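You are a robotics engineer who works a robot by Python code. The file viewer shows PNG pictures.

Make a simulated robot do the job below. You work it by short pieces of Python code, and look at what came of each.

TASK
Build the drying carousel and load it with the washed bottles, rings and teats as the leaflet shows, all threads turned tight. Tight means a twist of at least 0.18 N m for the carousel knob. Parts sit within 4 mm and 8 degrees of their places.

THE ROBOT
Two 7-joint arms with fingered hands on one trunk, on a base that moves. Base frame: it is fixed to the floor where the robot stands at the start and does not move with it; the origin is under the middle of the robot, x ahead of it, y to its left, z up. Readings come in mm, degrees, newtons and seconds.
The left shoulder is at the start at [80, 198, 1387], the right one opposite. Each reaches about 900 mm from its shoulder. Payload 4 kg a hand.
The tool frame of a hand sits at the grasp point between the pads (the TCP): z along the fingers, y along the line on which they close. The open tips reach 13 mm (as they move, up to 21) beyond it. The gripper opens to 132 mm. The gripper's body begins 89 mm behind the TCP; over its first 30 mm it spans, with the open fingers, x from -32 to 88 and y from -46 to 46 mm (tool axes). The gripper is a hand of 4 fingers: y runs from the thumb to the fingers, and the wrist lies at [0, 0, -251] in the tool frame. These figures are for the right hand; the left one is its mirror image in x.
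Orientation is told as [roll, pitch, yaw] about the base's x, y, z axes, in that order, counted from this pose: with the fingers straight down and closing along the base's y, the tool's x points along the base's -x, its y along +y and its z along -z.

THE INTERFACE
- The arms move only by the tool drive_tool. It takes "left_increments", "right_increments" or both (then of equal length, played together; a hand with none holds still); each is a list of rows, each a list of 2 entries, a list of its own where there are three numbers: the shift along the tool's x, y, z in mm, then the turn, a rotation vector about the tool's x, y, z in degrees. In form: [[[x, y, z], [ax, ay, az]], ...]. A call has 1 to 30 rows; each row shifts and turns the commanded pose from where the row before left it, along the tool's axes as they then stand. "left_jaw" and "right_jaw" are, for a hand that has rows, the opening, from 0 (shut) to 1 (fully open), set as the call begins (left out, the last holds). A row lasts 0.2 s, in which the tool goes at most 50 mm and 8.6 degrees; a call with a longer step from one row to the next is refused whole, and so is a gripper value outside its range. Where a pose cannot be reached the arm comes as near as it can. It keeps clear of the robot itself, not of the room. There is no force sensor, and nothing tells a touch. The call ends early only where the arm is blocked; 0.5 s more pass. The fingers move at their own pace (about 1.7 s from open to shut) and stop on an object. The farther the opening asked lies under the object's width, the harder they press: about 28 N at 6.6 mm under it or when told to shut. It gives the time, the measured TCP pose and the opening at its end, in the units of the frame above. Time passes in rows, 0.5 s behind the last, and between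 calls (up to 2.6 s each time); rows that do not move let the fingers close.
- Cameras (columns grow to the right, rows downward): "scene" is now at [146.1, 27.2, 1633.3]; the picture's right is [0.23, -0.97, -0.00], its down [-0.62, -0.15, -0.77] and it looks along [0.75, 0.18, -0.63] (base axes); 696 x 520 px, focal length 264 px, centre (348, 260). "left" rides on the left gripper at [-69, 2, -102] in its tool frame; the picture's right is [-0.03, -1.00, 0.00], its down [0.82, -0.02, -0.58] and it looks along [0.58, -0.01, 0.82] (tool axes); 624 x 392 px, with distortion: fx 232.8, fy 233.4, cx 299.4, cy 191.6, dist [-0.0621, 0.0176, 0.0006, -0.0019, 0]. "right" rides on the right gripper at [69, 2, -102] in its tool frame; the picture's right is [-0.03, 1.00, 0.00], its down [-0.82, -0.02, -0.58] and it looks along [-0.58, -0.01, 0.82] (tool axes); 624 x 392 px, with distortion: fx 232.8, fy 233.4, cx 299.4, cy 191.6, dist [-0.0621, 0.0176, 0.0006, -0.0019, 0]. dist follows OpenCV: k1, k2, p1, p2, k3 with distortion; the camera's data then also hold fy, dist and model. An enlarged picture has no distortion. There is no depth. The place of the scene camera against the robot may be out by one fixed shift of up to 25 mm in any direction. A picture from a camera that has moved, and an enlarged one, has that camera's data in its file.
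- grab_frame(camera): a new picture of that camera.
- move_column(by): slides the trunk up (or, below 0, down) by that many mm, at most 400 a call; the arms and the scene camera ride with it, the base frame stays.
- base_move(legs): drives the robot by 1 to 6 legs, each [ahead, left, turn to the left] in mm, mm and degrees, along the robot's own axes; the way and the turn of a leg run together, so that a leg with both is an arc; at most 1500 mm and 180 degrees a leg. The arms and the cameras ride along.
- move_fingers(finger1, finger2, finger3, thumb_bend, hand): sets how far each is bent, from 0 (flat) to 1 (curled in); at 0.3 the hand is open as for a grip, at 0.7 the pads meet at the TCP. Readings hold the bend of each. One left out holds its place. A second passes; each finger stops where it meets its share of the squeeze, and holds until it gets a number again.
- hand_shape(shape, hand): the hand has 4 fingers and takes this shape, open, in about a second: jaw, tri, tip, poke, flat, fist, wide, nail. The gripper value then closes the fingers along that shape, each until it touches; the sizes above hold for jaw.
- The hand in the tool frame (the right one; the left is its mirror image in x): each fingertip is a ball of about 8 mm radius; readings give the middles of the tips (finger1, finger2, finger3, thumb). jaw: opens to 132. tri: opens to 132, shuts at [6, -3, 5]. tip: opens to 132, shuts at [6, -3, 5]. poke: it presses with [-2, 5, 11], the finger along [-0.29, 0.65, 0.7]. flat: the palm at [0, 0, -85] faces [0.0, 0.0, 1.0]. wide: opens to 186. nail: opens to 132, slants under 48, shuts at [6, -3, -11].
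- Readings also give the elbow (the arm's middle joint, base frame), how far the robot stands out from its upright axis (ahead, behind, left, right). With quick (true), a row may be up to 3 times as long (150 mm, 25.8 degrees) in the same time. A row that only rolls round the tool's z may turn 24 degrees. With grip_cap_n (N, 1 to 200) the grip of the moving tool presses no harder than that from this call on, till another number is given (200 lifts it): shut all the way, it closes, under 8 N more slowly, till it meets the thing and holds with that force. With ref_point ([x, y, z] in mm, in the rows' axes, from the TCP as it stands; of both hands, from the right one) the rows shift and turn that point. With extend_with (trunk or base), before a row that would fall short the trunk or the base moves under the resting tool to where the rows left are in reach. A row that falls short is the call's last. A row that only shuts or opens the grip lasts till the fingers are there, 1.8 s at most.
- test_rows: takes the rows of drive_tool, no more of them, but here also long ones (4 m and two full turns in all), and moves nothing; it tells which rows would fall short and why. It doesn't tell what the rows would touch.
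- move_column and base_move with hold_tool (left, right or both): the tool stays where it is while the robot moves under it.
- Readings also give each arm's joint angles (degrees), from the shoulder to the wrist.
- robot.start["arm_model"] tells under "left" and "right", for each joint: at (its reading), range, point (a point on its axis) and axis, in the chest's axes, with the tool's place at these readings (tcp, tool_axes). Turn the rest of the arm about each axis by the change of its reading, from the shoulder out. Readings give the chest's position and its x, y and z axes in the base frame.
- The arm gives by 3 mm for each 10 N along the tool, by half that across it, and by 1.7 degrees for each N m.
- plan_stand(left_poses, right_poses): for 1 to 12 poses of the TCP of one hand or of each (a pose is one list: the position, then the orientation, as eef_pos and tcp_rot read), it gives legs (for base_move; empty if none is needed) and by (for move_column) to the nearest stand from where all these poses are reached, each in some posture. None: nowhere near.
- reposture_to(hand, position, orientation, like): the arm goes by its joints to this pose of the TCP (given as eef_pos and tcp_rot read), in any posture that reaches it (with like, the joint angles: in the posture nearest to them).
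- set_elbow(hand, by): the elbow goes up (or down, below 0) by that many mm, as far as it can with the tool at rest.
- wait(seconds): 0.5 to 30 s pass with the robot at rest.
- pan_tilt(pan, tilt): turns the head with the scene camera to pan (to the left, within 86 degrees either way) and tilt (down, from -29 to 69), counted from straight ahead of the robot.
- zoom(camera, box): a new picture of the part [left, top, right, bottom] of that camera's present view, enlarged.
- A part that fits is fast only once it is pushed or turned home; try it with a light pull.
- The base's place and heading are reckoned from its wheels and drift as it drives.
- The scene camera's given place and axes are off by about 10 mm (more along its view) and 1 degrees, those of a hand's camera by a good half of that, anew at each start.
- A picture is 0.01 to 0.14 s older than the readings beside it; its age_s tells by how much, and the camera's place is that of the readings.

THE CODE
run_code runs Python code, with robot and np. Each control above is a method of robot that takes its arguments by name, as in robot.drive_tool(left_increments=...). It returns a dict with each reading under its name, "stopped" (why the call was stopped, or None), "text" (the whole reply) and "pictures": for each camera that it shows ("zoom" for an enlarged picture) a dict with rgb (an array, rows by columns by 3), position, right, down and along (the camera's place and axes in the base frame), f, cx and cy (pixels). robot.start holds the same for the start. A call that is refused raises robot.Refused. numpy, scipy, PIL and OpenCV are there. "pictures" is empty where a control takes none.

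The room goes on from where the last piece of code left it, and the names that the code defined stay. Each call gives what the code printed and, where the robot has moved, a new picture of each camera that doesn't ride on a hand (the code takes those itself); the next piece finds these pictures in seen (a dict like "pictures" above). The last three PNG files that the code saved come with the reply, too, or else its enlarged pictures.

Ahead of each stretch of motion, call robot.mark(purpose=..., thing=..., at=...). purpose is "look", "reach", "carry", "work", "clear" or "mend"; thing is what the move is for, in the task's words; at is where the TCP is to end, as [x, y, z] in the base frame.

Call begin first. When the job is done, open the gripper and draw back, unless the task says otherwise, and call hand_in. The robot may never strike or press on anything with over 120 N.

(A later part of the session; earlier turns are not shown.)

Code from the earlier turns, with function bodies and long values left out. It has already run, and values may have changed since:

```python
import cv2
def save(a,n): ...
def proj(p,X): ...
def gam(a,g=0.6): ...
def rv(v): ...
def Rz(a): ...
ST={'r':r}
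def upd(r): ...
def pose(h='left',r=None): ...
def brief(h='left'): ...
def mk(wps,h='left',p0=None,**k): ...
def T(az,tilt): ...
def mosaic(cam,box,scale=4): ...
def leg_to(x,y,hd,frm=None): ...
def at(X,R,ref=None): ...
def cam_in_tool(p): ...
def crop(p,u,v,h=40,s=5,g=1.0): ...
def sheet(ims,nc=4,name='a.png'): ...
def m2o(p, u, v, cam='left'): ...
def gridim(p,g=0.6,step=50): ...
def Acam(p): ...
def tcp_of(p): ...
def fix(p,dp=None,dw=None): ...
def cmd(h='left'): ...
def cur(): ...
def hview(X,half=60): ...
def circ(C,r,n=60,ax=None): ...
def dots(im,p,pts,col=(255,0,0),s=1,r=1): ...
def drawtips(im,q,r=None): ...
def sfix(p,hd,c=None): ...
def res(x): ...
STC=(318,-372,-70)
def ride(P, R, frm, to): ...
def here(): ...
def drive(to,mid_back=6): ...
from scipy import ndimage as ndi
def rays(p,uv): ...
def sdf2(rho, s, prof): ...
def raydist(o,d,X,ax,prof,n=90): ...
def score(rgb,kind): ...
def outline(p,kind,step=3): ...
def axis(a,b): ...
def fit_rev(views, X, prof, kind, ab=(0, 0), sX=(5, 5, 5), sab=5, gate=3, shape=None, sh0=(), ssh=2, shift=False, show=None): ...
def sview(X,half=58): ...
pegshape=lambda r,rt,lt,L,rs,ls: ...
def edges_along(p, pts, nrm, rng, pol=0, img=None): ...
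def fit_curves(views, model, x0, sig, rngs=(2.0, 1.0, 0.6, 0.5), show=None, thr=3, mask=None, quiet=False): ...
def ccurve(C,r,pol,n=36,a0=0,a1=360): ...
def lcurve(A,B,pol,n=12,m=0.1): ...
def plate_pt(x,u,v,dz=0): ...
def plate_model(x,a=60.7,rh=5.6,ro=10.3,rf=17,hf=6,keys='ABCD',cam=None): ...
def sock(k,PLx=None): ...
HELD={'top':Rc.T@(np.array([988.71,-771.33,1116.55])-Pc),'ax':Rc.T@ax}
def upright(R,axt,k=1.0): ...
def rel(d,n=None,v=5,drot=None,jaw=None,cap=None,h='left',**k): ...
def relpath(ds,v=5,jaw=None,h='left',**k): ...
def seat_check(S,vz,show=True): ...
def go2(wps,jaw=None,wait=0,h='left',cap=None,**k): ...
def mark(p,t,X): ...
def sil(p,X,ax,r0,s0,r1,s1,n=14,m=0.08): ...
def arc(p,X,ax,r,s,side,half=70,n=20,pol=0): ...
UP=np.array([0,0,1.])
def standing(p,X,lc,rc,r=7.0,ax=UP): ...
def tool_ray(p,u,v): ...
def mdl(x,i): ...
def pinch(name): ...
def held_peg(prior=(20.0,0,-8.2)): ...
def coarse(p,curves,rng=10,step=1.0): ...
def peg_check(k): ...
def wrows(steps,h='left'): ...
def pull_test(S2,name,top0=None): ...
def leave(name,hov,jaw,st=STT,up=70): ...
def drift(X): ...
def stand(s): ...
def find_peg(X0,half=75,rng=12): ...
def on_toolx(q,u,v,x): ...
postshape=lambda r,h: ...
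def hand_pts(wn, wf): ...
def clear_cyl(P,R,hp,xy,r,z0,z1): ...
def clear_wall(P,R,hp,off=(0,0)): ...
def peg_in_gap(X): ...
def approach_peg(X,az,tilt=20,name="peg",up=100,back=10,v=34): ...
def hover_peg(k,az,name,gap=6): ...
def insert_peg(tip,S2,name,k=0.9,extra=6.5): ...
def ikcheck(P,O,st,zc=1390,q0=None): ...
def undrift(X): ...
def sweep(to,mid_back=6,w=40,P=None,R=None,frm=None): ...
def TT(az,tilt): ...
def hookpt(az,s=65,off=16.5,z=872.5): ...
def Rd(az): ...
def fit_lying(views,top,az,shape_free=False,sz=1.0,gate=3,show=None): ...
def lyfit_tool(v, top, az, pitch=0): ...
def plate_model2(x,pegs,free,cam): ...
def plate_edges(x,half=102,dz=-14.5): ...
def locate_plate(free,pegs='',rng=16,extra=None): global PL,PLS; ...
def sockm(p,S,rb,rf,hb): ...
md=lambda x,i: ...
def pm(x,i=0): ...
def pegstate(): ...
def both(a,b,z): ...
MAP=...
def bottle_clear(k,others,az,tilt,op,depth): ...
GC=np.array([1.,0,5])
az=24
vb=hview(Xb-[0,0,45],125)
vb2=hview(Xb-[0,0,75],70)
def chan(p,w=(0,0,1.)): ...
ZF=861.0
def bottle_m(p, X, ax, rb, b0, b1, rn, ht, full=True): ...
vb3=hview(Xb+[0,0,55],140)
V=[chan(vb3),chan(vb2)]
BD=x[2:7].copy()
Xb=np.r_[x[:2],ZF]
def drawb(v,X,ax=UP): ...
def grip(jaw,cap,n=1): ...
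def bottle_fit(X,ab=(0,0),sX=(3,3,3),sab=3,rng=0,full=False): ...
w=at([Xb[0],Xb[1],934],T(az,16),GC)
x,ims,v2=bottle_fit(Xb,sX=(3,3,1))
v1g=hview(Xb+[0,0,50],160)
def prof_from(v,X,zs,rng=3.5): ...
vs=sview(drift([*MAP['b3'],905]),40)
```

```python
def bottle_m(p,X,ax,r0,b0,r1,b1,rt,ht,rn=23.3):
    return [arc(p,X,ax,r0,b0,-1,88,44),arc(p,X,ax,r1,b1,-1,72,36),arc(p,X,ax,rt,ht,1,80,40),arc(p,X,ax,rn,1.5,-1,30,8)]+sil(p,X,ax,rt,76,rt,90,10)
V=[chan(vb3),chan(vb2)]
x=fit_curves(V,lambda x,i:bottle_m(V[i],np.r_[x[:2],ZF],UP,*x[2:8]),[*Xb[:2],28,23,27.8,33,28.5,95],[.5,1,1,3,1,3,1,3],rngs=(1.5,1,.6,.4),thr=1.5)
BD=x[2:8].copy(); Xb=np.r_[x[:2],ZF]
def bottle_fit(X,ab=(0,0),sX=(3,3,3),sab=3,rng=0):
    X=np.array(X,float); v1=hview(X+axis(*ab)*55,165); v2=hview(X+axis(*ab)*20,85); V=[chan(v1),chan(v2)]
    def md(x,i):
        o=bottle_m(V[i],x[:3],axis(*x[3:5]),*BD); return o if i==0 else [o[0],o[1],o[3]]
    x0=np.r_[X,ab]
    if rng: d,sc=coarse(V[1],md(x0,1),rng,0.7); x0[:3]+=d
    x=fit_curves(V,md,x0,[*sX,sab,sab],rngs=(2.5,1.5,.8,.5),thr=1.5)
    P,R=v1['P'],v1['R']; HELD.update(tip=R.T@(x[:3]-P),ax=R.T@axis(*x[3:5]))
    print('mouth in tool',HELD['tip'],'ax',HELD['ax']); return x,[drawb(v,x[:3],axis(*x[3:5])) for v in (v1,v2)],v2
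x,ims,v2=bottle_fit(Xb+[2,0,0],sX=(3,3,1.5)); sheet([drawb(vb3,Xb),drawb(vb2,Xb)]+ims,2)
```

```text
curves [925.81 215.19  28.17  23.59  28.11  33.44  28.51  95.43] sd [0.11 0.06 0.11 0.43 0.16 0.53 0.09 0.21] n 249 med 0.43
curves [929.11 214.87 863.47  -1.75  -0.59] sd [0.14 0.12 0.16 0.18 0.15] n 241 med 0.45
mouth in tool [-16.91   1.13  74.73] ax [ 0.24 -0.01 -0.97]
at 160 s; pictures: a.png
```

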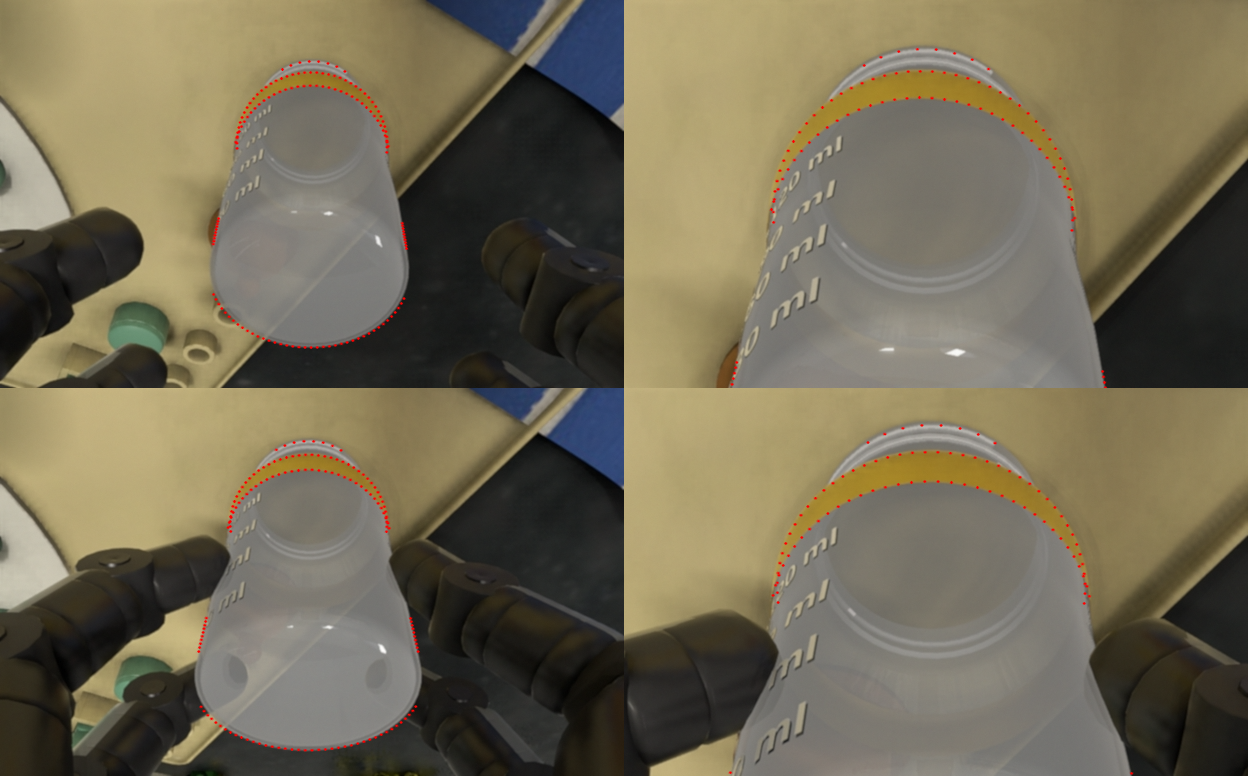

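```python
def held_bottle():
    P,R=cur(); a=R@HELD['ax']; return bottle_fit(P+R@HELD['tip'],np.degrees(np.arctan(a[:2]/a[2])),sX=(2,2,2),sab=2)
def lift_to_travel(name,up,travC,v=44,mid=None):
    P,R=cur(); wT=ride(drift(travC[0]),travC[1],here(),stand(STC)); mark("carry",name,drift(travC[0]))
    wps=[(P+[0,0,up],R)]+(mid or [])+[wT]
    t=robot.test_rows(left_increments=mk(wps,p0=(cmd(),pose()[1]),v=v,start=.25,blend=50)[:30])
    if 'every row is in reach' not in t: print(t['text']); return False
    go2(wps,v=v,start=.25,blend=50); print(ST['r']['left_fingertips']); return True
STC=(318,-370,-71)
travC=(np.array([990,-745,1122.]),T(-48,16))
if lift_to_travel("first bottle",135,travC):
    x,ims,v2=held_bottle(); sheet(ims,2,'b.png')
    if ST['r']['left_elbow'][2]>1170 and abs(HELD['tip'][2]-75)<6:
        r=drive(stand(STC)); save(locate_plate('','BCD'),'a.png')
```

```text
rows 12 err [-1.52 -0.12  0.5 ] [-0.24 -0.26  0.28]
t 162.8 pos [1083.5, 15.4, 1122.5] rot [0.2, 16.3, 170.3] w 41.5 q [34.3, 28.9, 35.7, 61.6, 128.3, 142.7, 22.7] elb [746.7, 12.7, 1211.2] base [329.7, -131.8, -30.8] chestz 1399.2
[[-18.7, 28.5, 3.2], [17.9, 25.9, 3.9], [17.7, -26.3, 3.6], [-18.7, -28.5, 4.9]]
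curves [1088.18   14.53 1046.43   -3.      1.39] sd [0.17 0.17 0.16 0.25 0.21] n 232 med 0.72
mouth in tool [-15.92   1.29  74.69] ax [ 0.23 -0.01 -0.97]
[[70.9, -98.7, -18.98], [105.3, -59.9, -18.98]] took 3.0999999999999943
t 165.9 pos [1004.3, -726.1, 1122.2] rot [-0.3, 16.2, 131.9] w 41.5 q [34.1, 29.0, 35.7, 61.5, 127.9, 142.6, 22.6] elb [735.4, -517.0, 1213.2] base [320.2, -370.3, -68.8] chestz 1398.8
coarse [0. 5. 0.] 5.986328183305667
curves [ 979.44 -739.33  888.8    22.29] sd [0.16 0.16 0.05 0.11] n 124 med 0.43
PLS [ 981.54 -739.03  888.8    22.79]
at 166 s; pictures: scene, b.png, a.png
```

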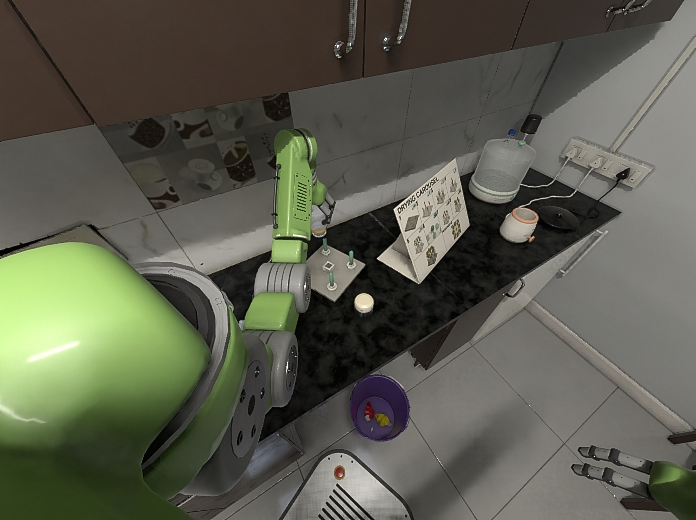

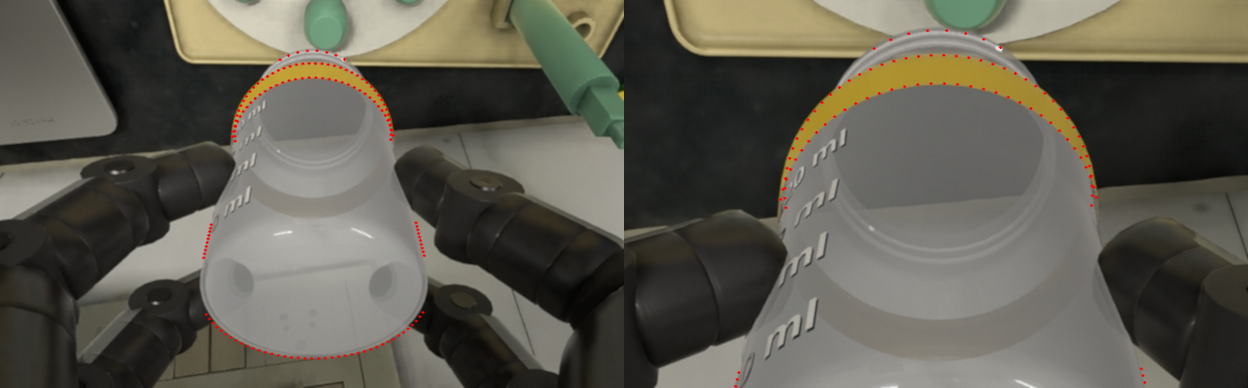

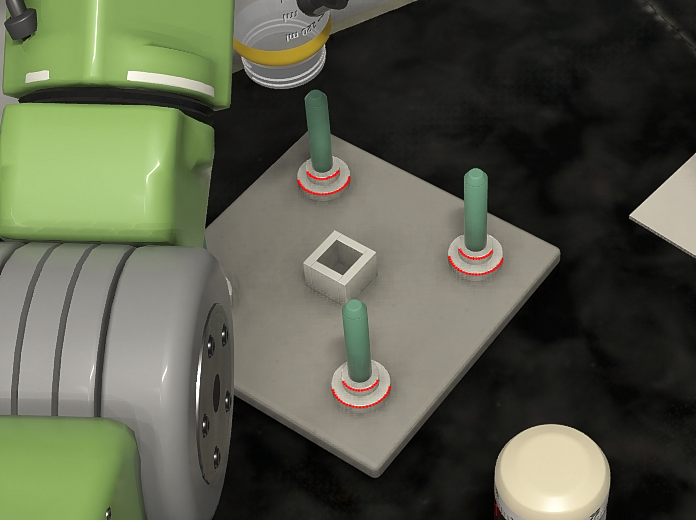

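```python
def flange_m(p,S,half=75):
    return [arc(p,S,UP,17.64,-8.2-0.5,-1,half,30,0),arc(p,S,UP,17.64,-14.4,-1,half-15,24,0)]
def hover_bottle(k,az,name,zm=908):
    x,ims,v2=held_bottle()
    Rp=upright(T(az,16),HELD['ax']); S=sock(k); w=at([S[0],S[1],zm],Rp,HELD['tip']); mark("carry",name,w[0]-[0,0,zm-874.5])
    ws=[(w[0]+[0,0,985-zm],Rp),w]
    t=robot.test_rows(left_increments=mk(ws,p0=(cmd(),pose()[1]),v=32,end=.1,blend=25))
    if 'every row is in reach' not in t: print(t['text']); return None
    go2(ws,v=32,end=.1,blend=25); return check_bottle(k)
def check_bottle(k):
    x,ims,v2=held_bottle(); S=sock(k); vz=hview(S+[0,0,-4],60); sh=[]
    d,sc=coarse(vz,flange_m(vz,S,60),4,.5)
    S2=fit_curves([vz],lambda s,i:flange_m(vz,s,65),S+d,[3,3,.5],rngs=(1.2,.8,.5),thr=1.2,show=sh)
    vs=sview(S+[0,0,20]); u,v=proj(vs,S+[0,0,15])
    print('socket moved',S2-S,'mouth-socket',x[:3]-S2,'tilt',x[3:5],'cmd-meas',cmd()-cur()[0])
    sheet([sh[0],ims[0],cv2.resize(cv2.getRectSubPix(vs['rgb'],(208,129),(float(u),float(v))),None,fx=3,fy=3,interpolation=cv2.INTER_CUBIC)],2); return x,S2
x,S2=hover_bottle('B',-50,"first bottle")
```

```text
curves [1007.77 -729.48 1047.23   -1.73    2.  ] sd [0.16 0.15 0.15 0.19 0.18] n 233 med 0.53
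mouth in tool [-15.92   0.89  74.68] ax [ 0.23 -0.   -0.97]
rows 8 err [ 1.11 -1.44 -0.94] [-0.15  0.17 -0.1 ]
t 167.9 pos [1062.4, -772.2, 983.4] rot [0.0, 13.5, 129.9] w 41.7 q [33.5, 53.6, 2.7, 38.9, 153.3, 98.6, 45.0] elb [772.8, -544.8, 1237.4] base [320.2, -370.2, -68.8] chestz 1398.7
curves [1063.37 -774.35  906.06   -0.4     0.82] sd [0.13 0.14 0.16 0.17 0.17] n 236 med 0.48
mouth in tool [-14.85   0.74  75.13] ax [ 0.22 -0.   -0.98]
curves [1061.56 -772.17  888.79] sd [0.15 0.16 0.49] n 57 med 0.46
socket moved [-0.52  0.45 -0.01] mouth-socket [ 1.8  -2.18 17.27] tilt [-0.4   0.82] cmd-meas [-1.06  0.75  1.53]
at 168 s; pictures: scene, a.png
```

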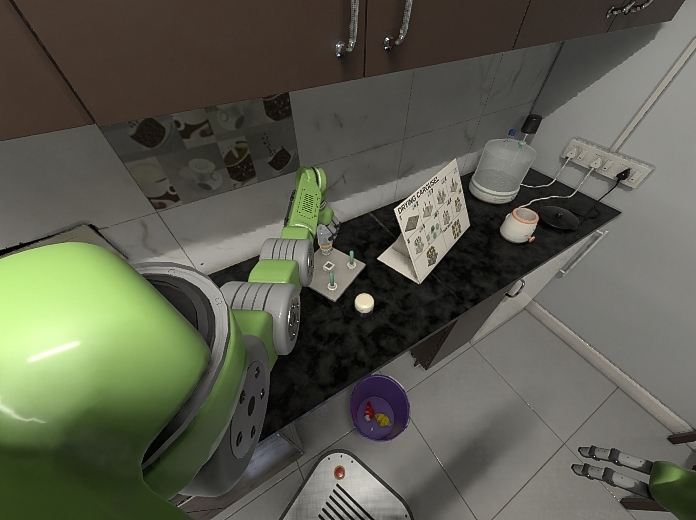

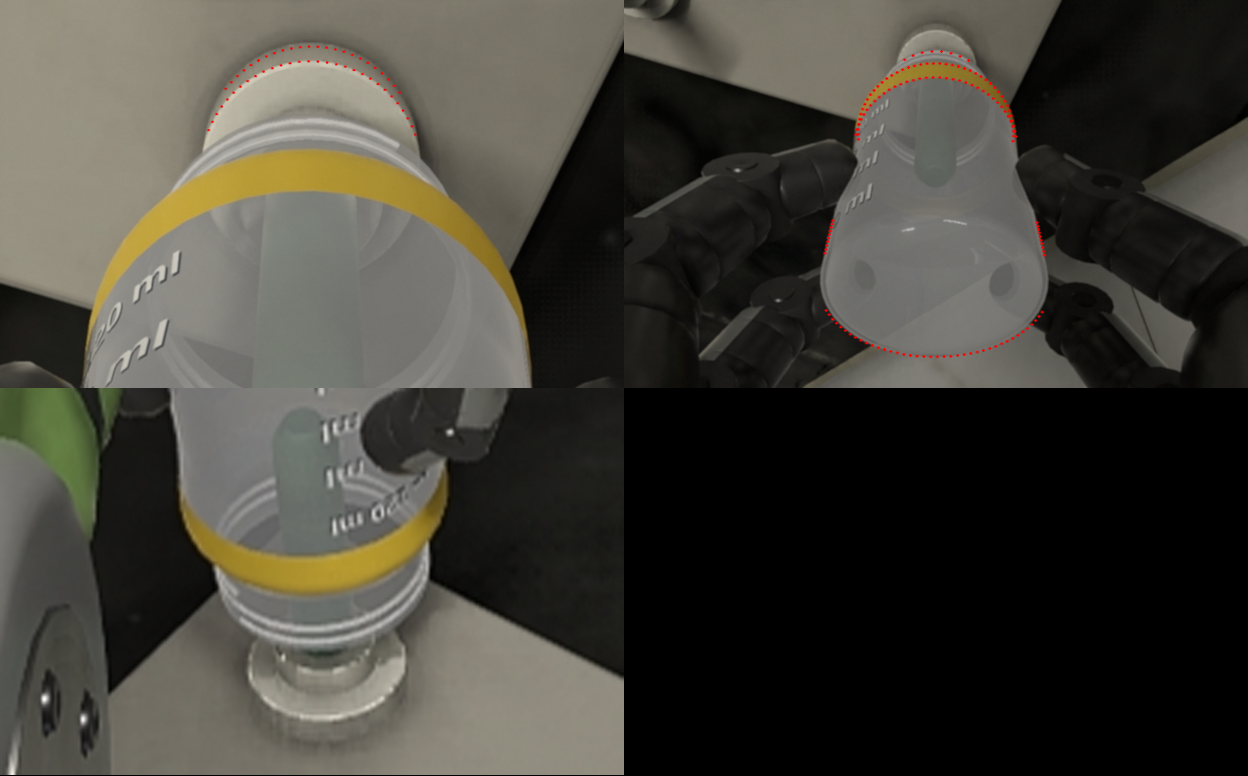

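```python
def set_bottle(x,S2,name):
    e=cmd()-cur()[0]; d=S2-x[:3]-0.5*e; tot=x[2]-(S2[2]-14.4)+0.7*e[2]+0.8
    steps=[[d[0]*.6,d[1]*.6,-tot*.14],[d[0]*.4,d[1]*.4,-tot*.28],[0,0,-tot*.28],[0,0,-tot*.18],[0,0,-tot*.08],[0,0,-tot*.04]]
    t=robot.test_rows(left_increments=wrows(steps))
    if 'every row is in reach' not in t: print(t['text']); return None
    mark("carry",name,pose()[0]+[d[0],d[1],-tot]); r=upd(robot.drive_tool(left_increments=wrows(steps))); brief()
    x,ims,v2=held_bottle(); print('mouth-socket',x[:3]-S2,'cmd-meas',cmd()-cur()[0])
    vs=sview(S2+[0,0,20]); u,v=proj(vs,S2+[0,0,5])
    sheet([gam(v2['rgb'],.8),cv2.resize(cv2.getRectSubPix(vs['rgb'],(156,97),(float(u),float(v))),None,fx=4,fy=4,interpolation=cv2.INTER_CUBIC)],2); return x
x2=set_bottle(x,S2,"first bottle")
```

```text
t 169.3 pos [1059.3, -768.7, 950.8] rot [0.0, 13.5, 129.9] w 41.7 q [33.6, 54.2, -0.4, 36.4, 156.2, 92.0, 47.4] elb [773.3, -545.1, 1234.4] base [320.2, -370.2, -68.8] chestz 1398.7
curves [1059.84 -771.18  874.4    -0.42    0.95] sd [0.13 0.13 0.16 0.16 0.17] n 241 med 0.49
mouth in tool [-14.79   0.85  75.24] ax [ 0.22 -0.   -0.98]
mouth-socket [ -1.72   0.99 -14.39] cmd-meas [ 1.29 -0.93  0.11]
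at 169 s; pictures: scene, a.png
```

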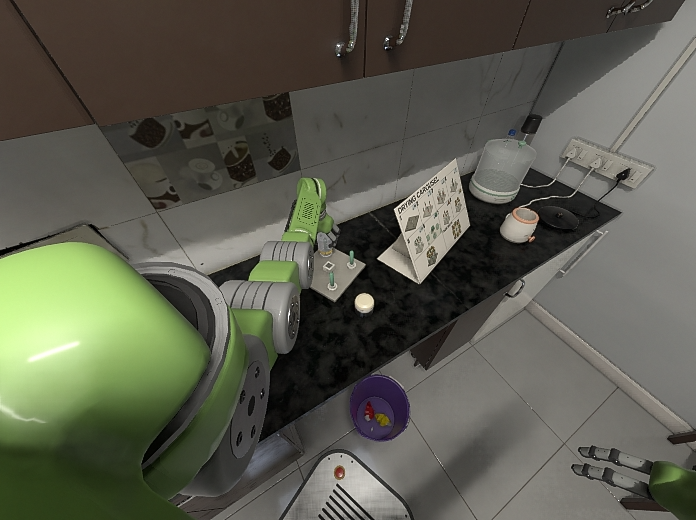

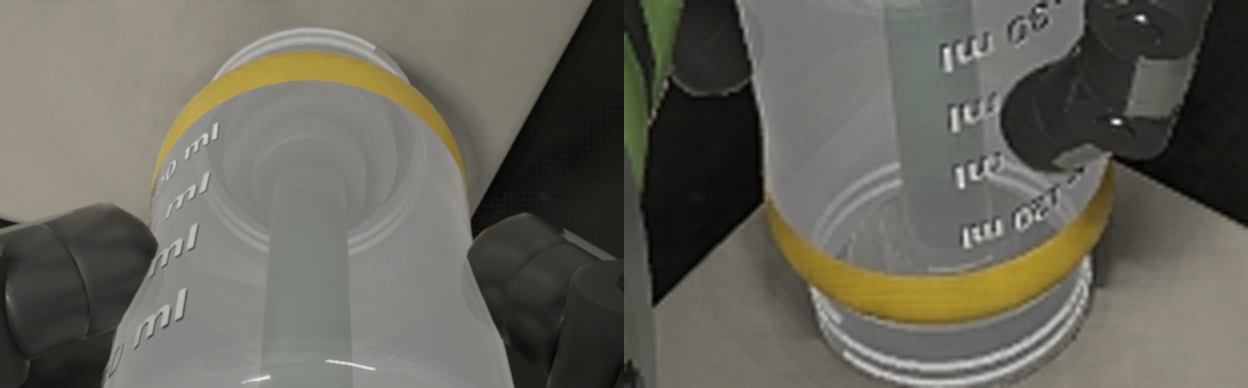

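```python
def through(S,xb,show=True):
    vz=hview(S+[0,0,-4],55); c=dict(vz); g=vz['rgb'].astype(np.float32).mean(-1); g=cv2.GaussianBlur(g,(0,0),1.2); g=np.clip((g-cv2.GaussianBlur(g,(0,0),18))*9+128,0,255).astype(np.uint8); c['rgb']=np.repeat(g[...,None],3,-1)
    md=lambda s,i=0:[arc(vz,s,UP,17.4,-8.2,1,115,46,-1),arc(vz,s,UP,11.28,-8.2,-1,70,20,1),arc(vz,s,UP,11.28,-.6,-1,80,20,1)]+sil(vz,s,UP,7.2,4,7.2,25,10)
    sh=[]; d,sc=coarse(c,md(S),3,.5); S3=fit_curves([c],md,S+d,[2,2,.5],rngs=(1,.6,.4),thr=2,show=sh)
    dots(sh[0],vz,circ(xb[:3]+[0,0,2],21.3,50),(255,255,0),r=.8)
    print('socket',S3-S,'mouth-socket',xb[:3]-S3); return S3,sh[0]
S3,im=through(S2,x2); save(cv2.resize(im,None,fx=2,fy=2,interpolation=cv2.INTER_CUBIC),'a.png')
```

```text
curves [1059.81 -771.3   888.81] sd [0.17 0.2  0.42] n 78 med 0.91
socket [-1.75  0.87  0.03] mouth-socket [  0.03   0.12 -14.42]
at 169 s; pictures: a.png
```

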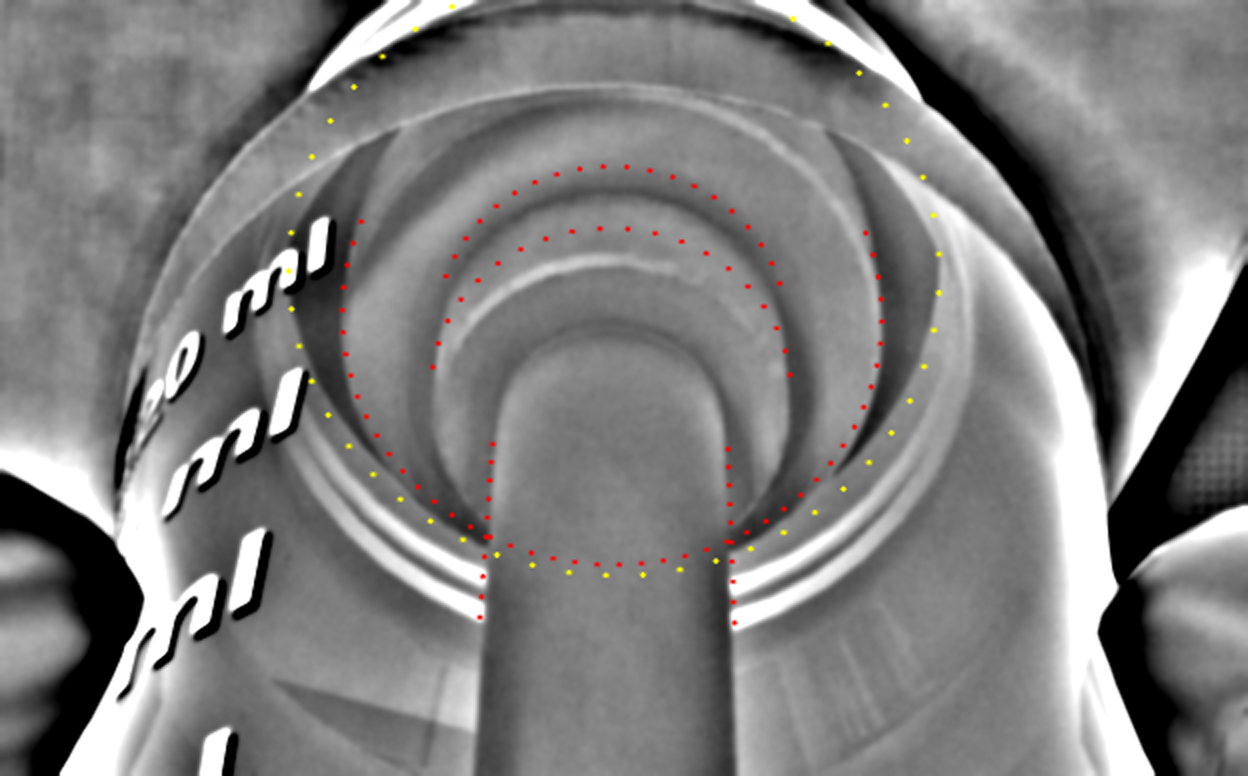

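```python
def leave2(name,travC,jaw,up=75,cap=None,mid=None,v=44):
    P,R=pose(); tr=(drift(travC[0]),travC[1]); mark("clear",name,tr[0])
    return go2([(P+[0,0,up],R)]+(mid or [])+[tr],jaw=jaw,wait=1,v=v,cap=cap,start=.35)
for az in (-58,-65,-72): print(az,np.round(bottle_clear('b2',['b3','b4'],az,14,70,24),1),ikcheck(*at([*MAP['b2'],934],T(az,14),GC),(330,-200,-38)),ikcheck(*at([*MAP['b2'],1060],T(az,14),GC),(330,-200,-38)))
leave2("first bottle",(np.array([1020,-690,1112.]),T(-62,15)),0.55)
def scene_bottle(k):
    S=sock(k); vs=sview(S+[0,0,25],45); c=chan(vs); S_=S-[1.2,-1.2,0]-[2.1,.3,0]
    md=lambda x,i=0:bottle_m(vs,np.r_[x[:2],874.4],UP,*BD)
    d,sc=coarse(c,md(S_),4,.5); x=fit_curves([c],md,S_[:2]+d[:2],[3,3],rngs=(1.2,.8,.5),thr=1.5); print('bottle',k,'off',x-S_[:2]); return drawb(vs,np.r_[x,874.4])
save(scene_bottle('B'),'a.png')
```

```text
-58 [ 7.5 11.6] (array([ 66., -11.,  51.,  69., 143., 136., -43.]), np.float64(0.0), array([ 603.,  -45., 1119.])) (array([ 66., -22.,  95.,  40., 137., 146., -49.]), np.float64(0.0), array([ 609.,  -41., 1220.]))
-65 [12.8 11.6] (array([ 66., -12.,  55.,  63., 143., 136., -50.]), np.float64(0.0), array([ 609.,  -42., 1129.])) (array([ 66., -20.,  95.,  37., 135., 148., -57.]), np.float64(0.0), array([ 615.,  -38., 1225.]))
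-72 [18.3 11.6] (array([ 66., -12.,  59.,  57., 143., 136., -57.]), np.float64(0.0), array([ 614.,  -39., 1139.])) (array([ 66., -17.,  95.,  34., 133., 150., -66.]), np.float64(0.0), array([ 620.,  -36., 1229.]))
rows 9 err [ 1.04 -1.31  0.1 ] [ 0.09 -0.17  0.35]
t 172.5 pos [1039.5, -661.2, 1112.1] rot [-0.2, 15.0, 118.3] w 72.5 q [43.4, 29.8, 35.5, 58.4, 132.1, 144.2, 1.0] elb [759.0, -484.6, 1218.8] base [320.2, -370.2, -68.8] chestz 1399.2
curves [1056.37 -771.26] sd [0.17 0.15] n 150 med 0.83
bottle B off [-2.42  0.46]
at 173 s; pictures: scene, a.png
```

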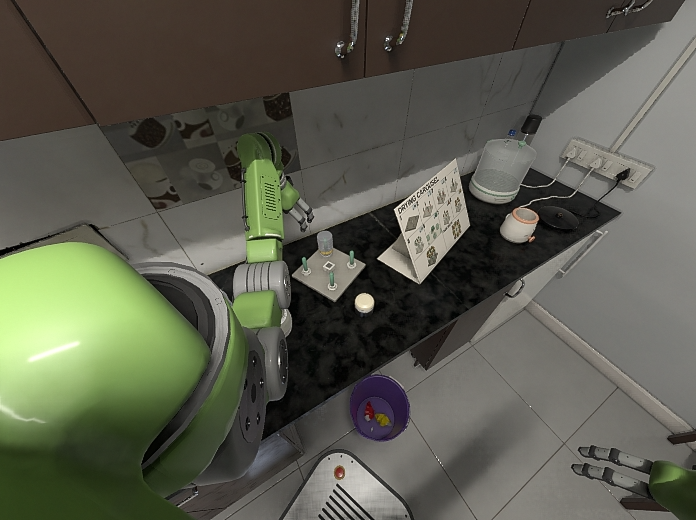

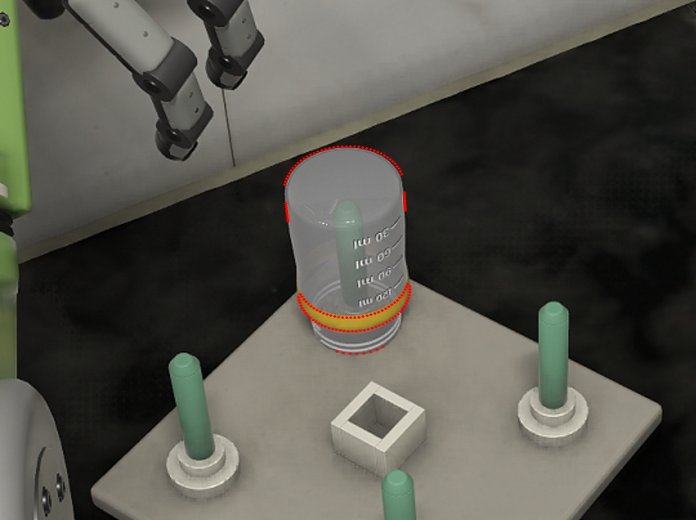

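```python
mark("reach","second bottle",drift([*MAP['b2'],934])); r=drive(stand((328,-200,-38)))
def scene_tray_bottle(k,off=(4,-1)):
    X=drift([*MAP[k],ZF])+[*off,0]; vs=sview(X+[0,0,45],45); c=chan(vs)
    md=lambda x,i=0:bottle_m(vs,np.r_[x[:2],ZF],UP,*BD)
    d,sc=coarse(c,md(X),10,.7); x=fit_curves([c],md,X[:2]+d[:2],[3,3],rngs=(1.2,.8,.5),thr=1.5); print(k,'off',x-drift([*MAP[k],0])[:2],sc); return np.r_[x,ZF],drawb(vs,np.r_[x,ZF])
X3,im3=scene_tray_bottle('b3'); X2,im2=scene_tray_bottle('b2'); sheet([im3,im2],2)
```

```text
[[-75.1, 38.1, 16.73], [-52.2, 66.4, 16.73]] took 2.9000000000000057
t 175.4 pos [1087.6, -57.7, 1112.1] rot [-0.1, 15.2, 150.6] w 72.3 q [43.3, 29.8, 35.6, 58.4, 132.1, 144.4, 0.9] elb [751.8, -64.6, 1216.4] base [323.8, -200.6, -36.7] chestz 1398.9
curves [885.81  -7.4 ] sd [0.16 0.14] n 77 med 0.45
b3 off [2.28 1.69] 2.719843362524773
curves [883.75  54.66] sd [0.23 0.17] n 42 med 0.61
b2 off [ -4.8  -11.26] 0.8596014186821715
at 175 s; pictures: scene, a.png
```

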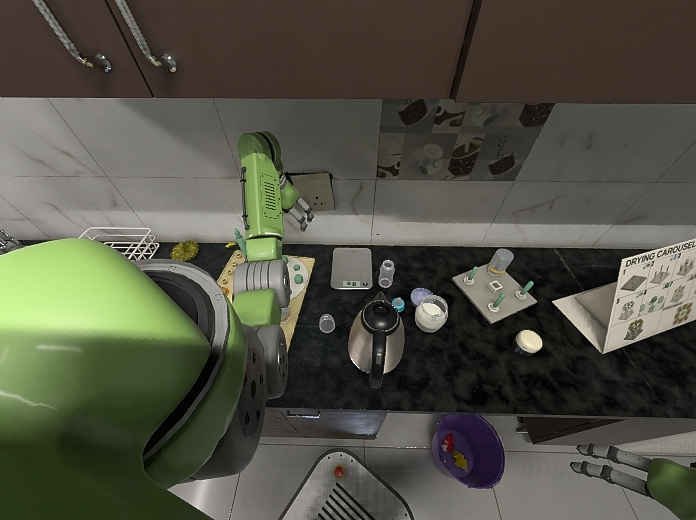

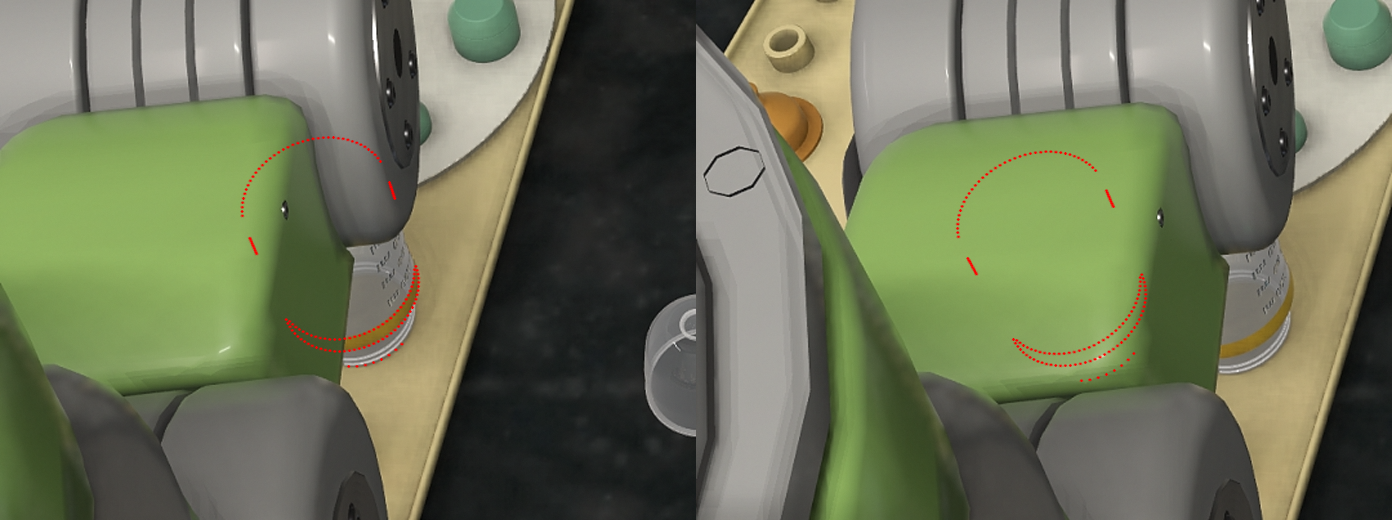

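```python
def hover_tray_bottle(k,az,name,tilt=14,off=(3,1),mid=None):
    X=drift([*MAP[k],ZF])+[*off,0]; u=Rz(az)@[1,0,0]
    w=at(X-6*u+[0,0,97+26],T(az,tilt),GC); mark("reach",name,w[0]-[0,0,50])
    ws=(mid or [])+[(w[0]+[25,-10,55],w[1]),w]
    t=robot.test_rows(left_increments=mk(ws,p0=(cmd(),pose()[1]),v=42,end=.12,blend=60)[:30])
    if 'every row is in reach' not in t: print(t['text']); return None
    go2(ws,v=42,end=.12,blend=60)
    x,ims,v2=bottle_fit(X,sX=(4,4,.7),sab=.3,rng=9); print('off',x[:2]-drift([*MAP[k],0])[:2]); sheet(ims,2); return np.r_[x[:2],ZF]
Xb=hover_tray_bottle('b2',-64,"second bottle")
```

```text
rows 10 err [ 2.54 -2.18 -0.91] [-0.13  0.26 -0.07]
t 178.4 pos [890.5, 72.1, 987.7] rot [0.3, 14.0, 116.0] w 72.3 q [67.8, -10.0, 57.6, 62.3, 137.9, 143.9, -57.2] elb [610.2, -26.7, 1164.4] base [323.8, -200.9, -36.7] chestz 1415.4
curves [889.72  62.5  860.42  -0.03   0.25] sd [0.13 0.15 0.27 0.17 0.21] n 239 med 0.51
mouth in tool [-22.82   3.61 127.06] ax [ 0.24  0.   -0.97]
off [ 1.17 -3.43]
at 178 s; pictures: scene, a.png
```

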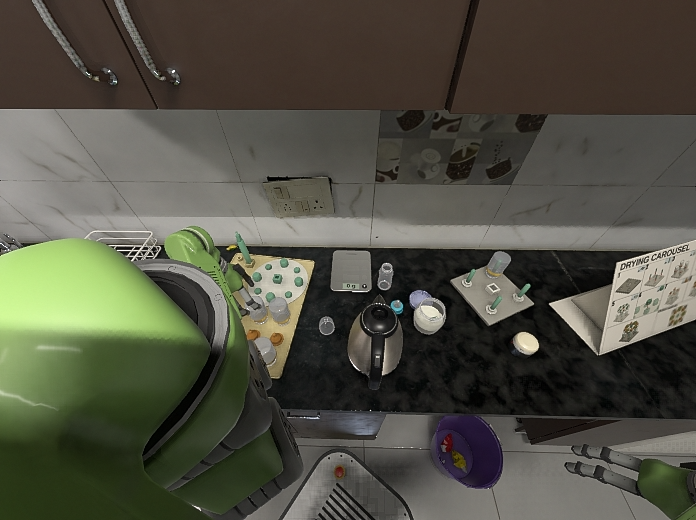

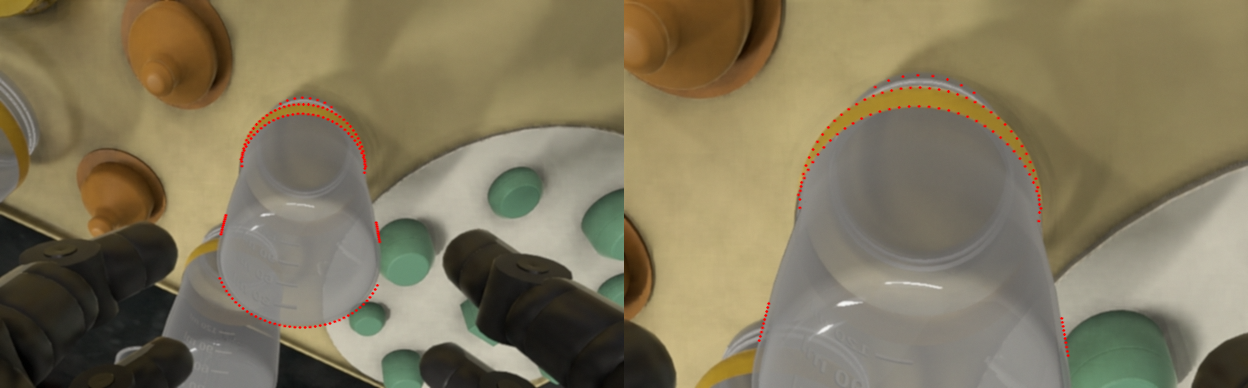

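```python
def grasp_bottle(Xb,az,name,tilt=14):
    w=at([Xb[0],Xb[1],934],T(az,tilt),GC); mark("reach",name,w[0])
    go2([(w[0]+[0,0,32],w[1]),w],v=16,end=.2,blend=10); grip(0.2,12)
    x,ims,v2=bottle_fit(Xb+[0,0,1],sX=(3,3,1.5)); sheet(ims,2,'c.png'); return x
def carry_bottle(name,travC,pegs,mid=None):
    if lift_to_travel(name,135,travC,mid=mid):
        x,ims,v2=held_bottle(); sheet(ims,2,'b.png')
        if ST['r']['left_elbow'][2]>1170 and abs(HELD['tip'][2]-75)<6:
            drive(stand(STC)); save(locate_plate('',pegs),'a.png'); return True
x=grasp_bottle(Xb,-64,"second bottle")
if 36<ST['r']['left_grip_width']<48:
    carry_bottle("second bottle",(np.array([995,-735,1122.]),T(-60,14)),'CD')
```

```text
rows 6 err [ 0.43  0.34 -1.01] [-0.05 -0.13 -0.28]
t 180.1 pos [889.2, 64.8, 937.6] rot [-0.1, 14.1, 115.7] w 72.3 q [67.1, -8.7, 47.3, 66.7, 144.9, 134.2, -50.6] elb [597.8, -34.6, 1136.5] base [323.8, -200.9, -36.7] chestz 1411.4
grip 181.5 41.7 [[-18.4, 29.1, 4.6], [18.3, 25.7, 4.4], [18.0, -26.2, 3.5], [-18.5, -28.1, 5.4]]
curves [890.7   59.46 863.73  -1.04   3.94] sd [0.15 0.15 0.2  0.15 0.29] n 197 med 1.04
mouth in tool [-15.11   0.37  74.06] ax [ 0.17 -0.02 -0.98]
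rows 12 err [ 2.54  0.52 -1.1 ] [ 0.22 -0.    0.11]
t 184.4 pos [1091.3, -120.4, 1120.9] rot [-0.2, 13.9, 151.7] w 41.4 q [36.3, 32.6, 26.9, 63.8, 130.2, 143.6, 8.4] elb [760.5, -90.6, 1228.3] base [323.8, -200.9, -36.7] chestz 1424.4
[[-18.4, 29.1, 4.6], [18.3, 25.7, 4.4], [18.0, -26.2, 3.5], [-19.6, -27.8, 3.5]]
curves [1093.08 -121.98 1046.36   -1.33    0.36] sd [0.14 0.13 0.16 0.18 0.15] n 241 med 0.49
mouth in tool [-15.09  -0.27  74.11] ax [ 0.22  0.01 -0.98]
[[55.8, -66.2, -15.82], [77.6, -38.0, -15.82]] took 2.799999999999983
t 187.2 pos [1017.8, -703.0, 1121.0] rot [-0.2, 13.9, 120.3] w 41.7 q [36.4, 32.4, 27.1, 64.1, 130.2, 143.7, 8.3] elb [750.1, -502.0, 1228.7] base [322.9, -370.7, -67.8] chestz 1424.3
coarse [0. 4. 0.] 5.97939181497476
curves [ 982.06 -735.64  888.8    22.66] sd [0.19 0.25 0.05 0.17] n 84 med 0.05
PLS [ 984.16 -735.34  888.8    23.16]
at 187 s; pictures: scene, c.png, b.png, a.png
```

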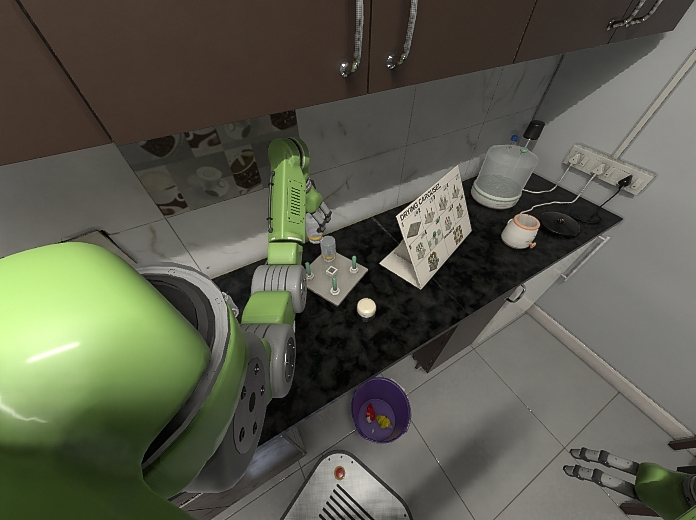

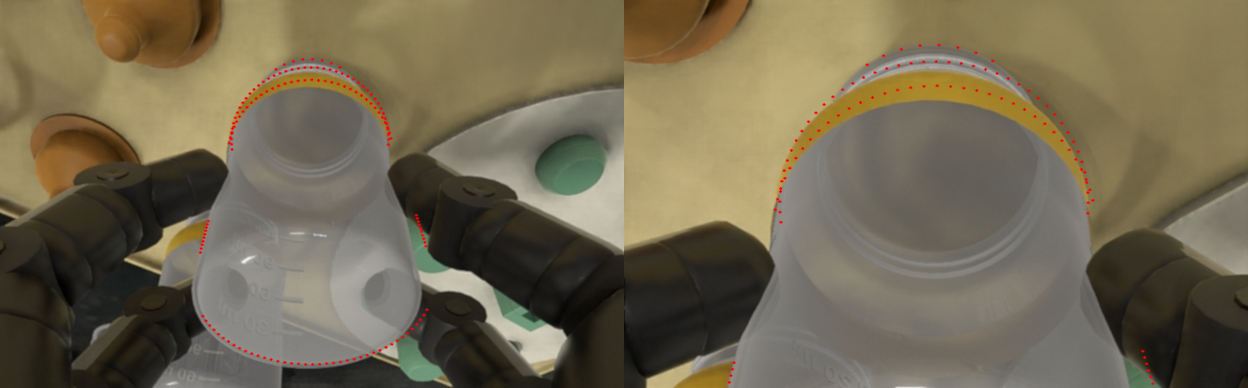

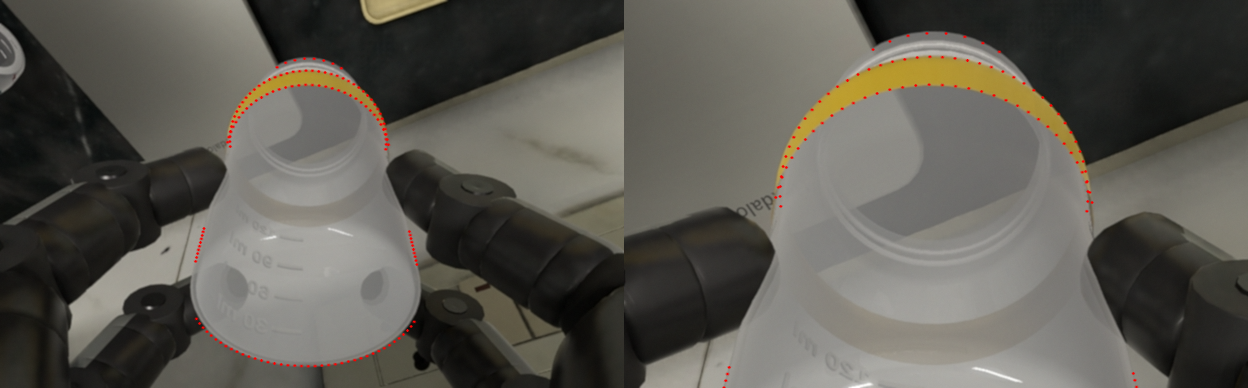

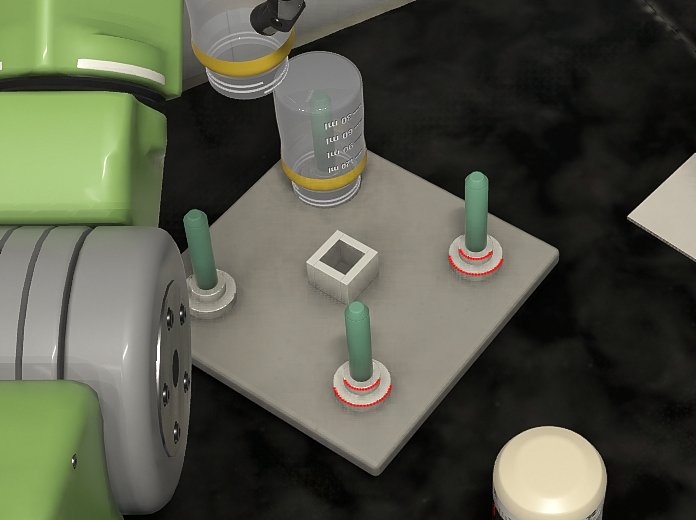

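```python
x,S2=hover_bottle('A',-56,"second bottle")
```

```text
curves [1018.84 -704.54 1045.79   -0.71   -0.59] sd [0.14 0.19 0.18 0.17 0.27] n 232 med 0.53
mouth in tool [-16.3   -0.73  74.21] ax [ 0.24  0.01 -0.97]
rows 8 err [ 0.7  -1.96  0.05] [ 0.09 -0.16 -0.03]
t 190.1 pos [1016.8, -657.0, 984.0] rot [0.5, 14.1, 124.1] w 41.8 q [40.5, 25.2, 13.9, 70.8, 146.1, 120.4, 22.0] elb [716.3, -466.2, 1158.1] base [322.9, -370.3, -67.8] chestz 1419.7
curves [1018.25 -659.34  910.35   -0.04    1.26] sd [0.14 0.14 0.19 0.17 0.19] n 238 med 0.51
mouth in tool [-15.28  -0.14  74.34] ax [ 0.22 -0.   -0.97]
curves [1016.45 -658.74  888.82] sd [0.14 0.17 0.49] n 57 med 0.57
socket moved [-0.79 -1.74  0.02] mouth-socket [ 1.8  -0.61 21.53] tilt [-0.04  1.26] cmd-meas [-0.33  1.47 -1.29]
at 190 s; pictures: scene, a.png
```

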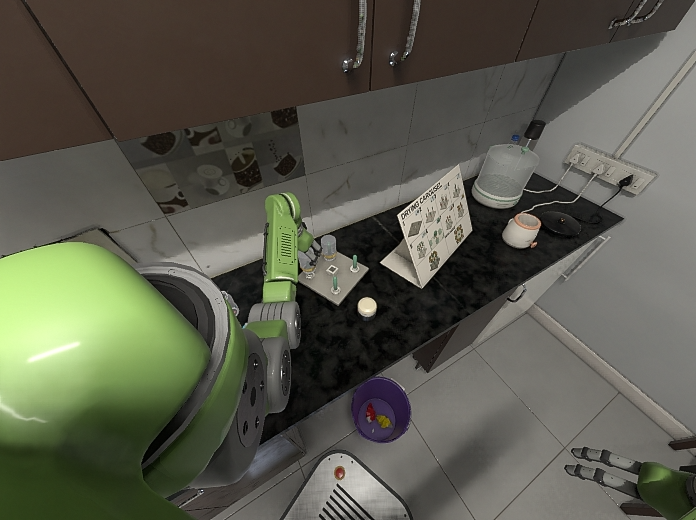

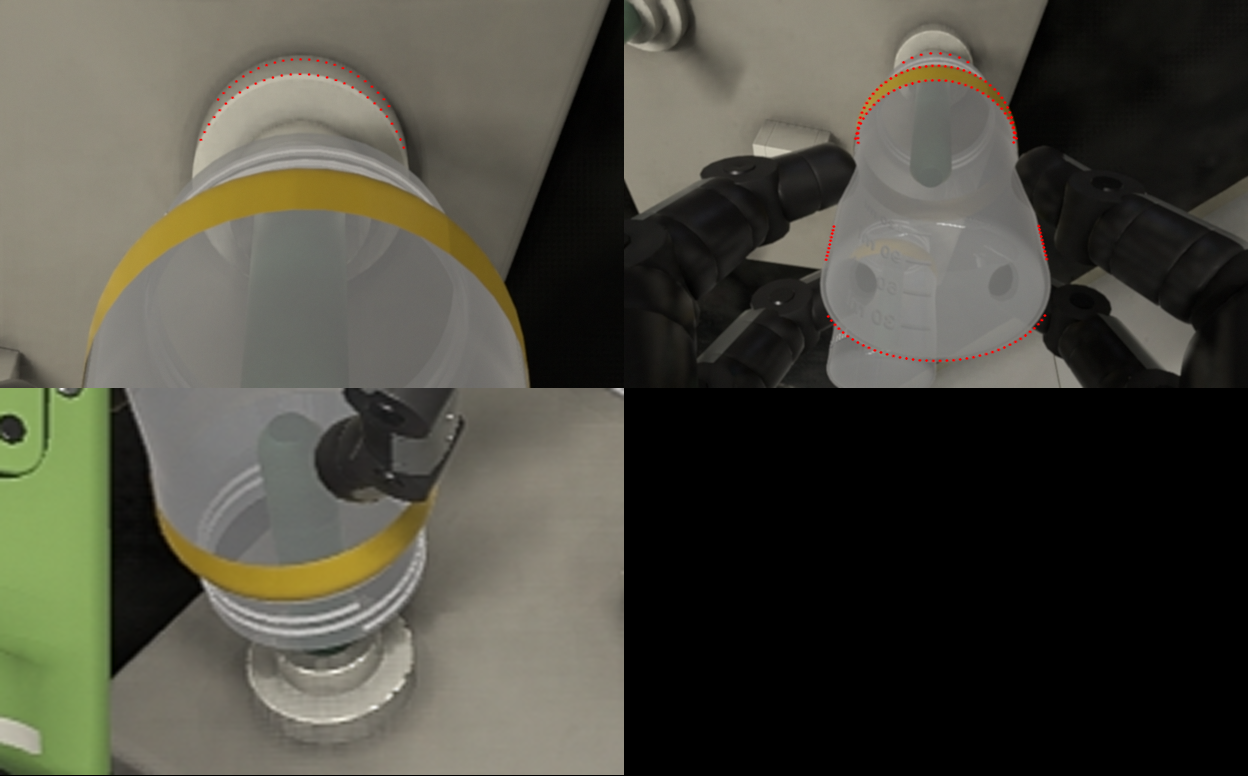

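```python
def through(xb):
    S=np.array([xb[0],xb[1],xb[2]+14.4]); vz=hview(S+[0,0,-4],55); g=vz['rgb'].astype(np.float32).mean(-1); g=cv2.GaussianBlur(g,(0,0),1.2); g=np.clip((g-cv2.GaussianBlur(g,(0,0),18))*9+128,0,255).astype(np.uint8); im=np.repeat(g[...,None],3,-1)
    # bright rim of the socket's boss, seen through the wall
    best=(-1e9,0,0); pts=arc(vz,S,UP,11.0,-.3,-1,75,40)[0]; p2=arc(vz,S,UP,11.6,-8.2,-1,75,40)[0]; gf=g.astype(np.float32)
    for dx in np.arange(-5,5.1,.2):
        for dy in np.arange(-5,5.1,.2):
            q=proj(vz,pts+[dx,dy,0])-.5; q2=proj(vz,p2+[dx,dy,0])-.5
            s=np.clip(ndi.map_coordinates(gf,[q[:,1],q[:,0]],order=1),90,175).mean()-np.clip(ndi.map_coordinates(gf,[q2[:,1],q2[:,0]],order=1),90,175).mean()
            if s>best[0]: best=(s,dx,dy)
    d=np.array([best[1],best[2],0]); dots(im,vz,pts+d,r=.8); dots(im,vz,p2+d,r=.8); dots(im,vz,circ(S+d-[0,0,8.2],17.5,40),(255,255,0),r=.8); print('mouth - socket',-d[:2],best[0]); save(im,'b.png'); return -d
x2=set_bottle(x,S2+0.8*(Rz(-56)@[1,0,0]),"second bottle"); d=through(x2)
```

```text
t 191.8 pos [1016.6, -656.1, 949.0] rot [0.5, 14.1, 124.0] w 41.7 q [40.5, 25.6, 10.1, 70.1, 149.3, 114.5, 24.7] elb [712.5, -463.3, 1145.3] base [322.9, -370.3, -67.8] chestz 1412.7
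curves [1016.83 -659.87  875.5    -0.26    1.51] sd [0.14 0.17 0.15 0.18 0.21] n 238 med 0.45
mouth in tool [-15.18  -0.17  73.91] ax [ 0.22 -0.   -0.98]
mouth-socket [ -0.07  -0.47 -13.32] cmd-meas [-0.49  0.25 -2.14]
mouth - socket [-0. -0.] 61.617546
at 192 s; pictures: scene, a.png, b.png
```

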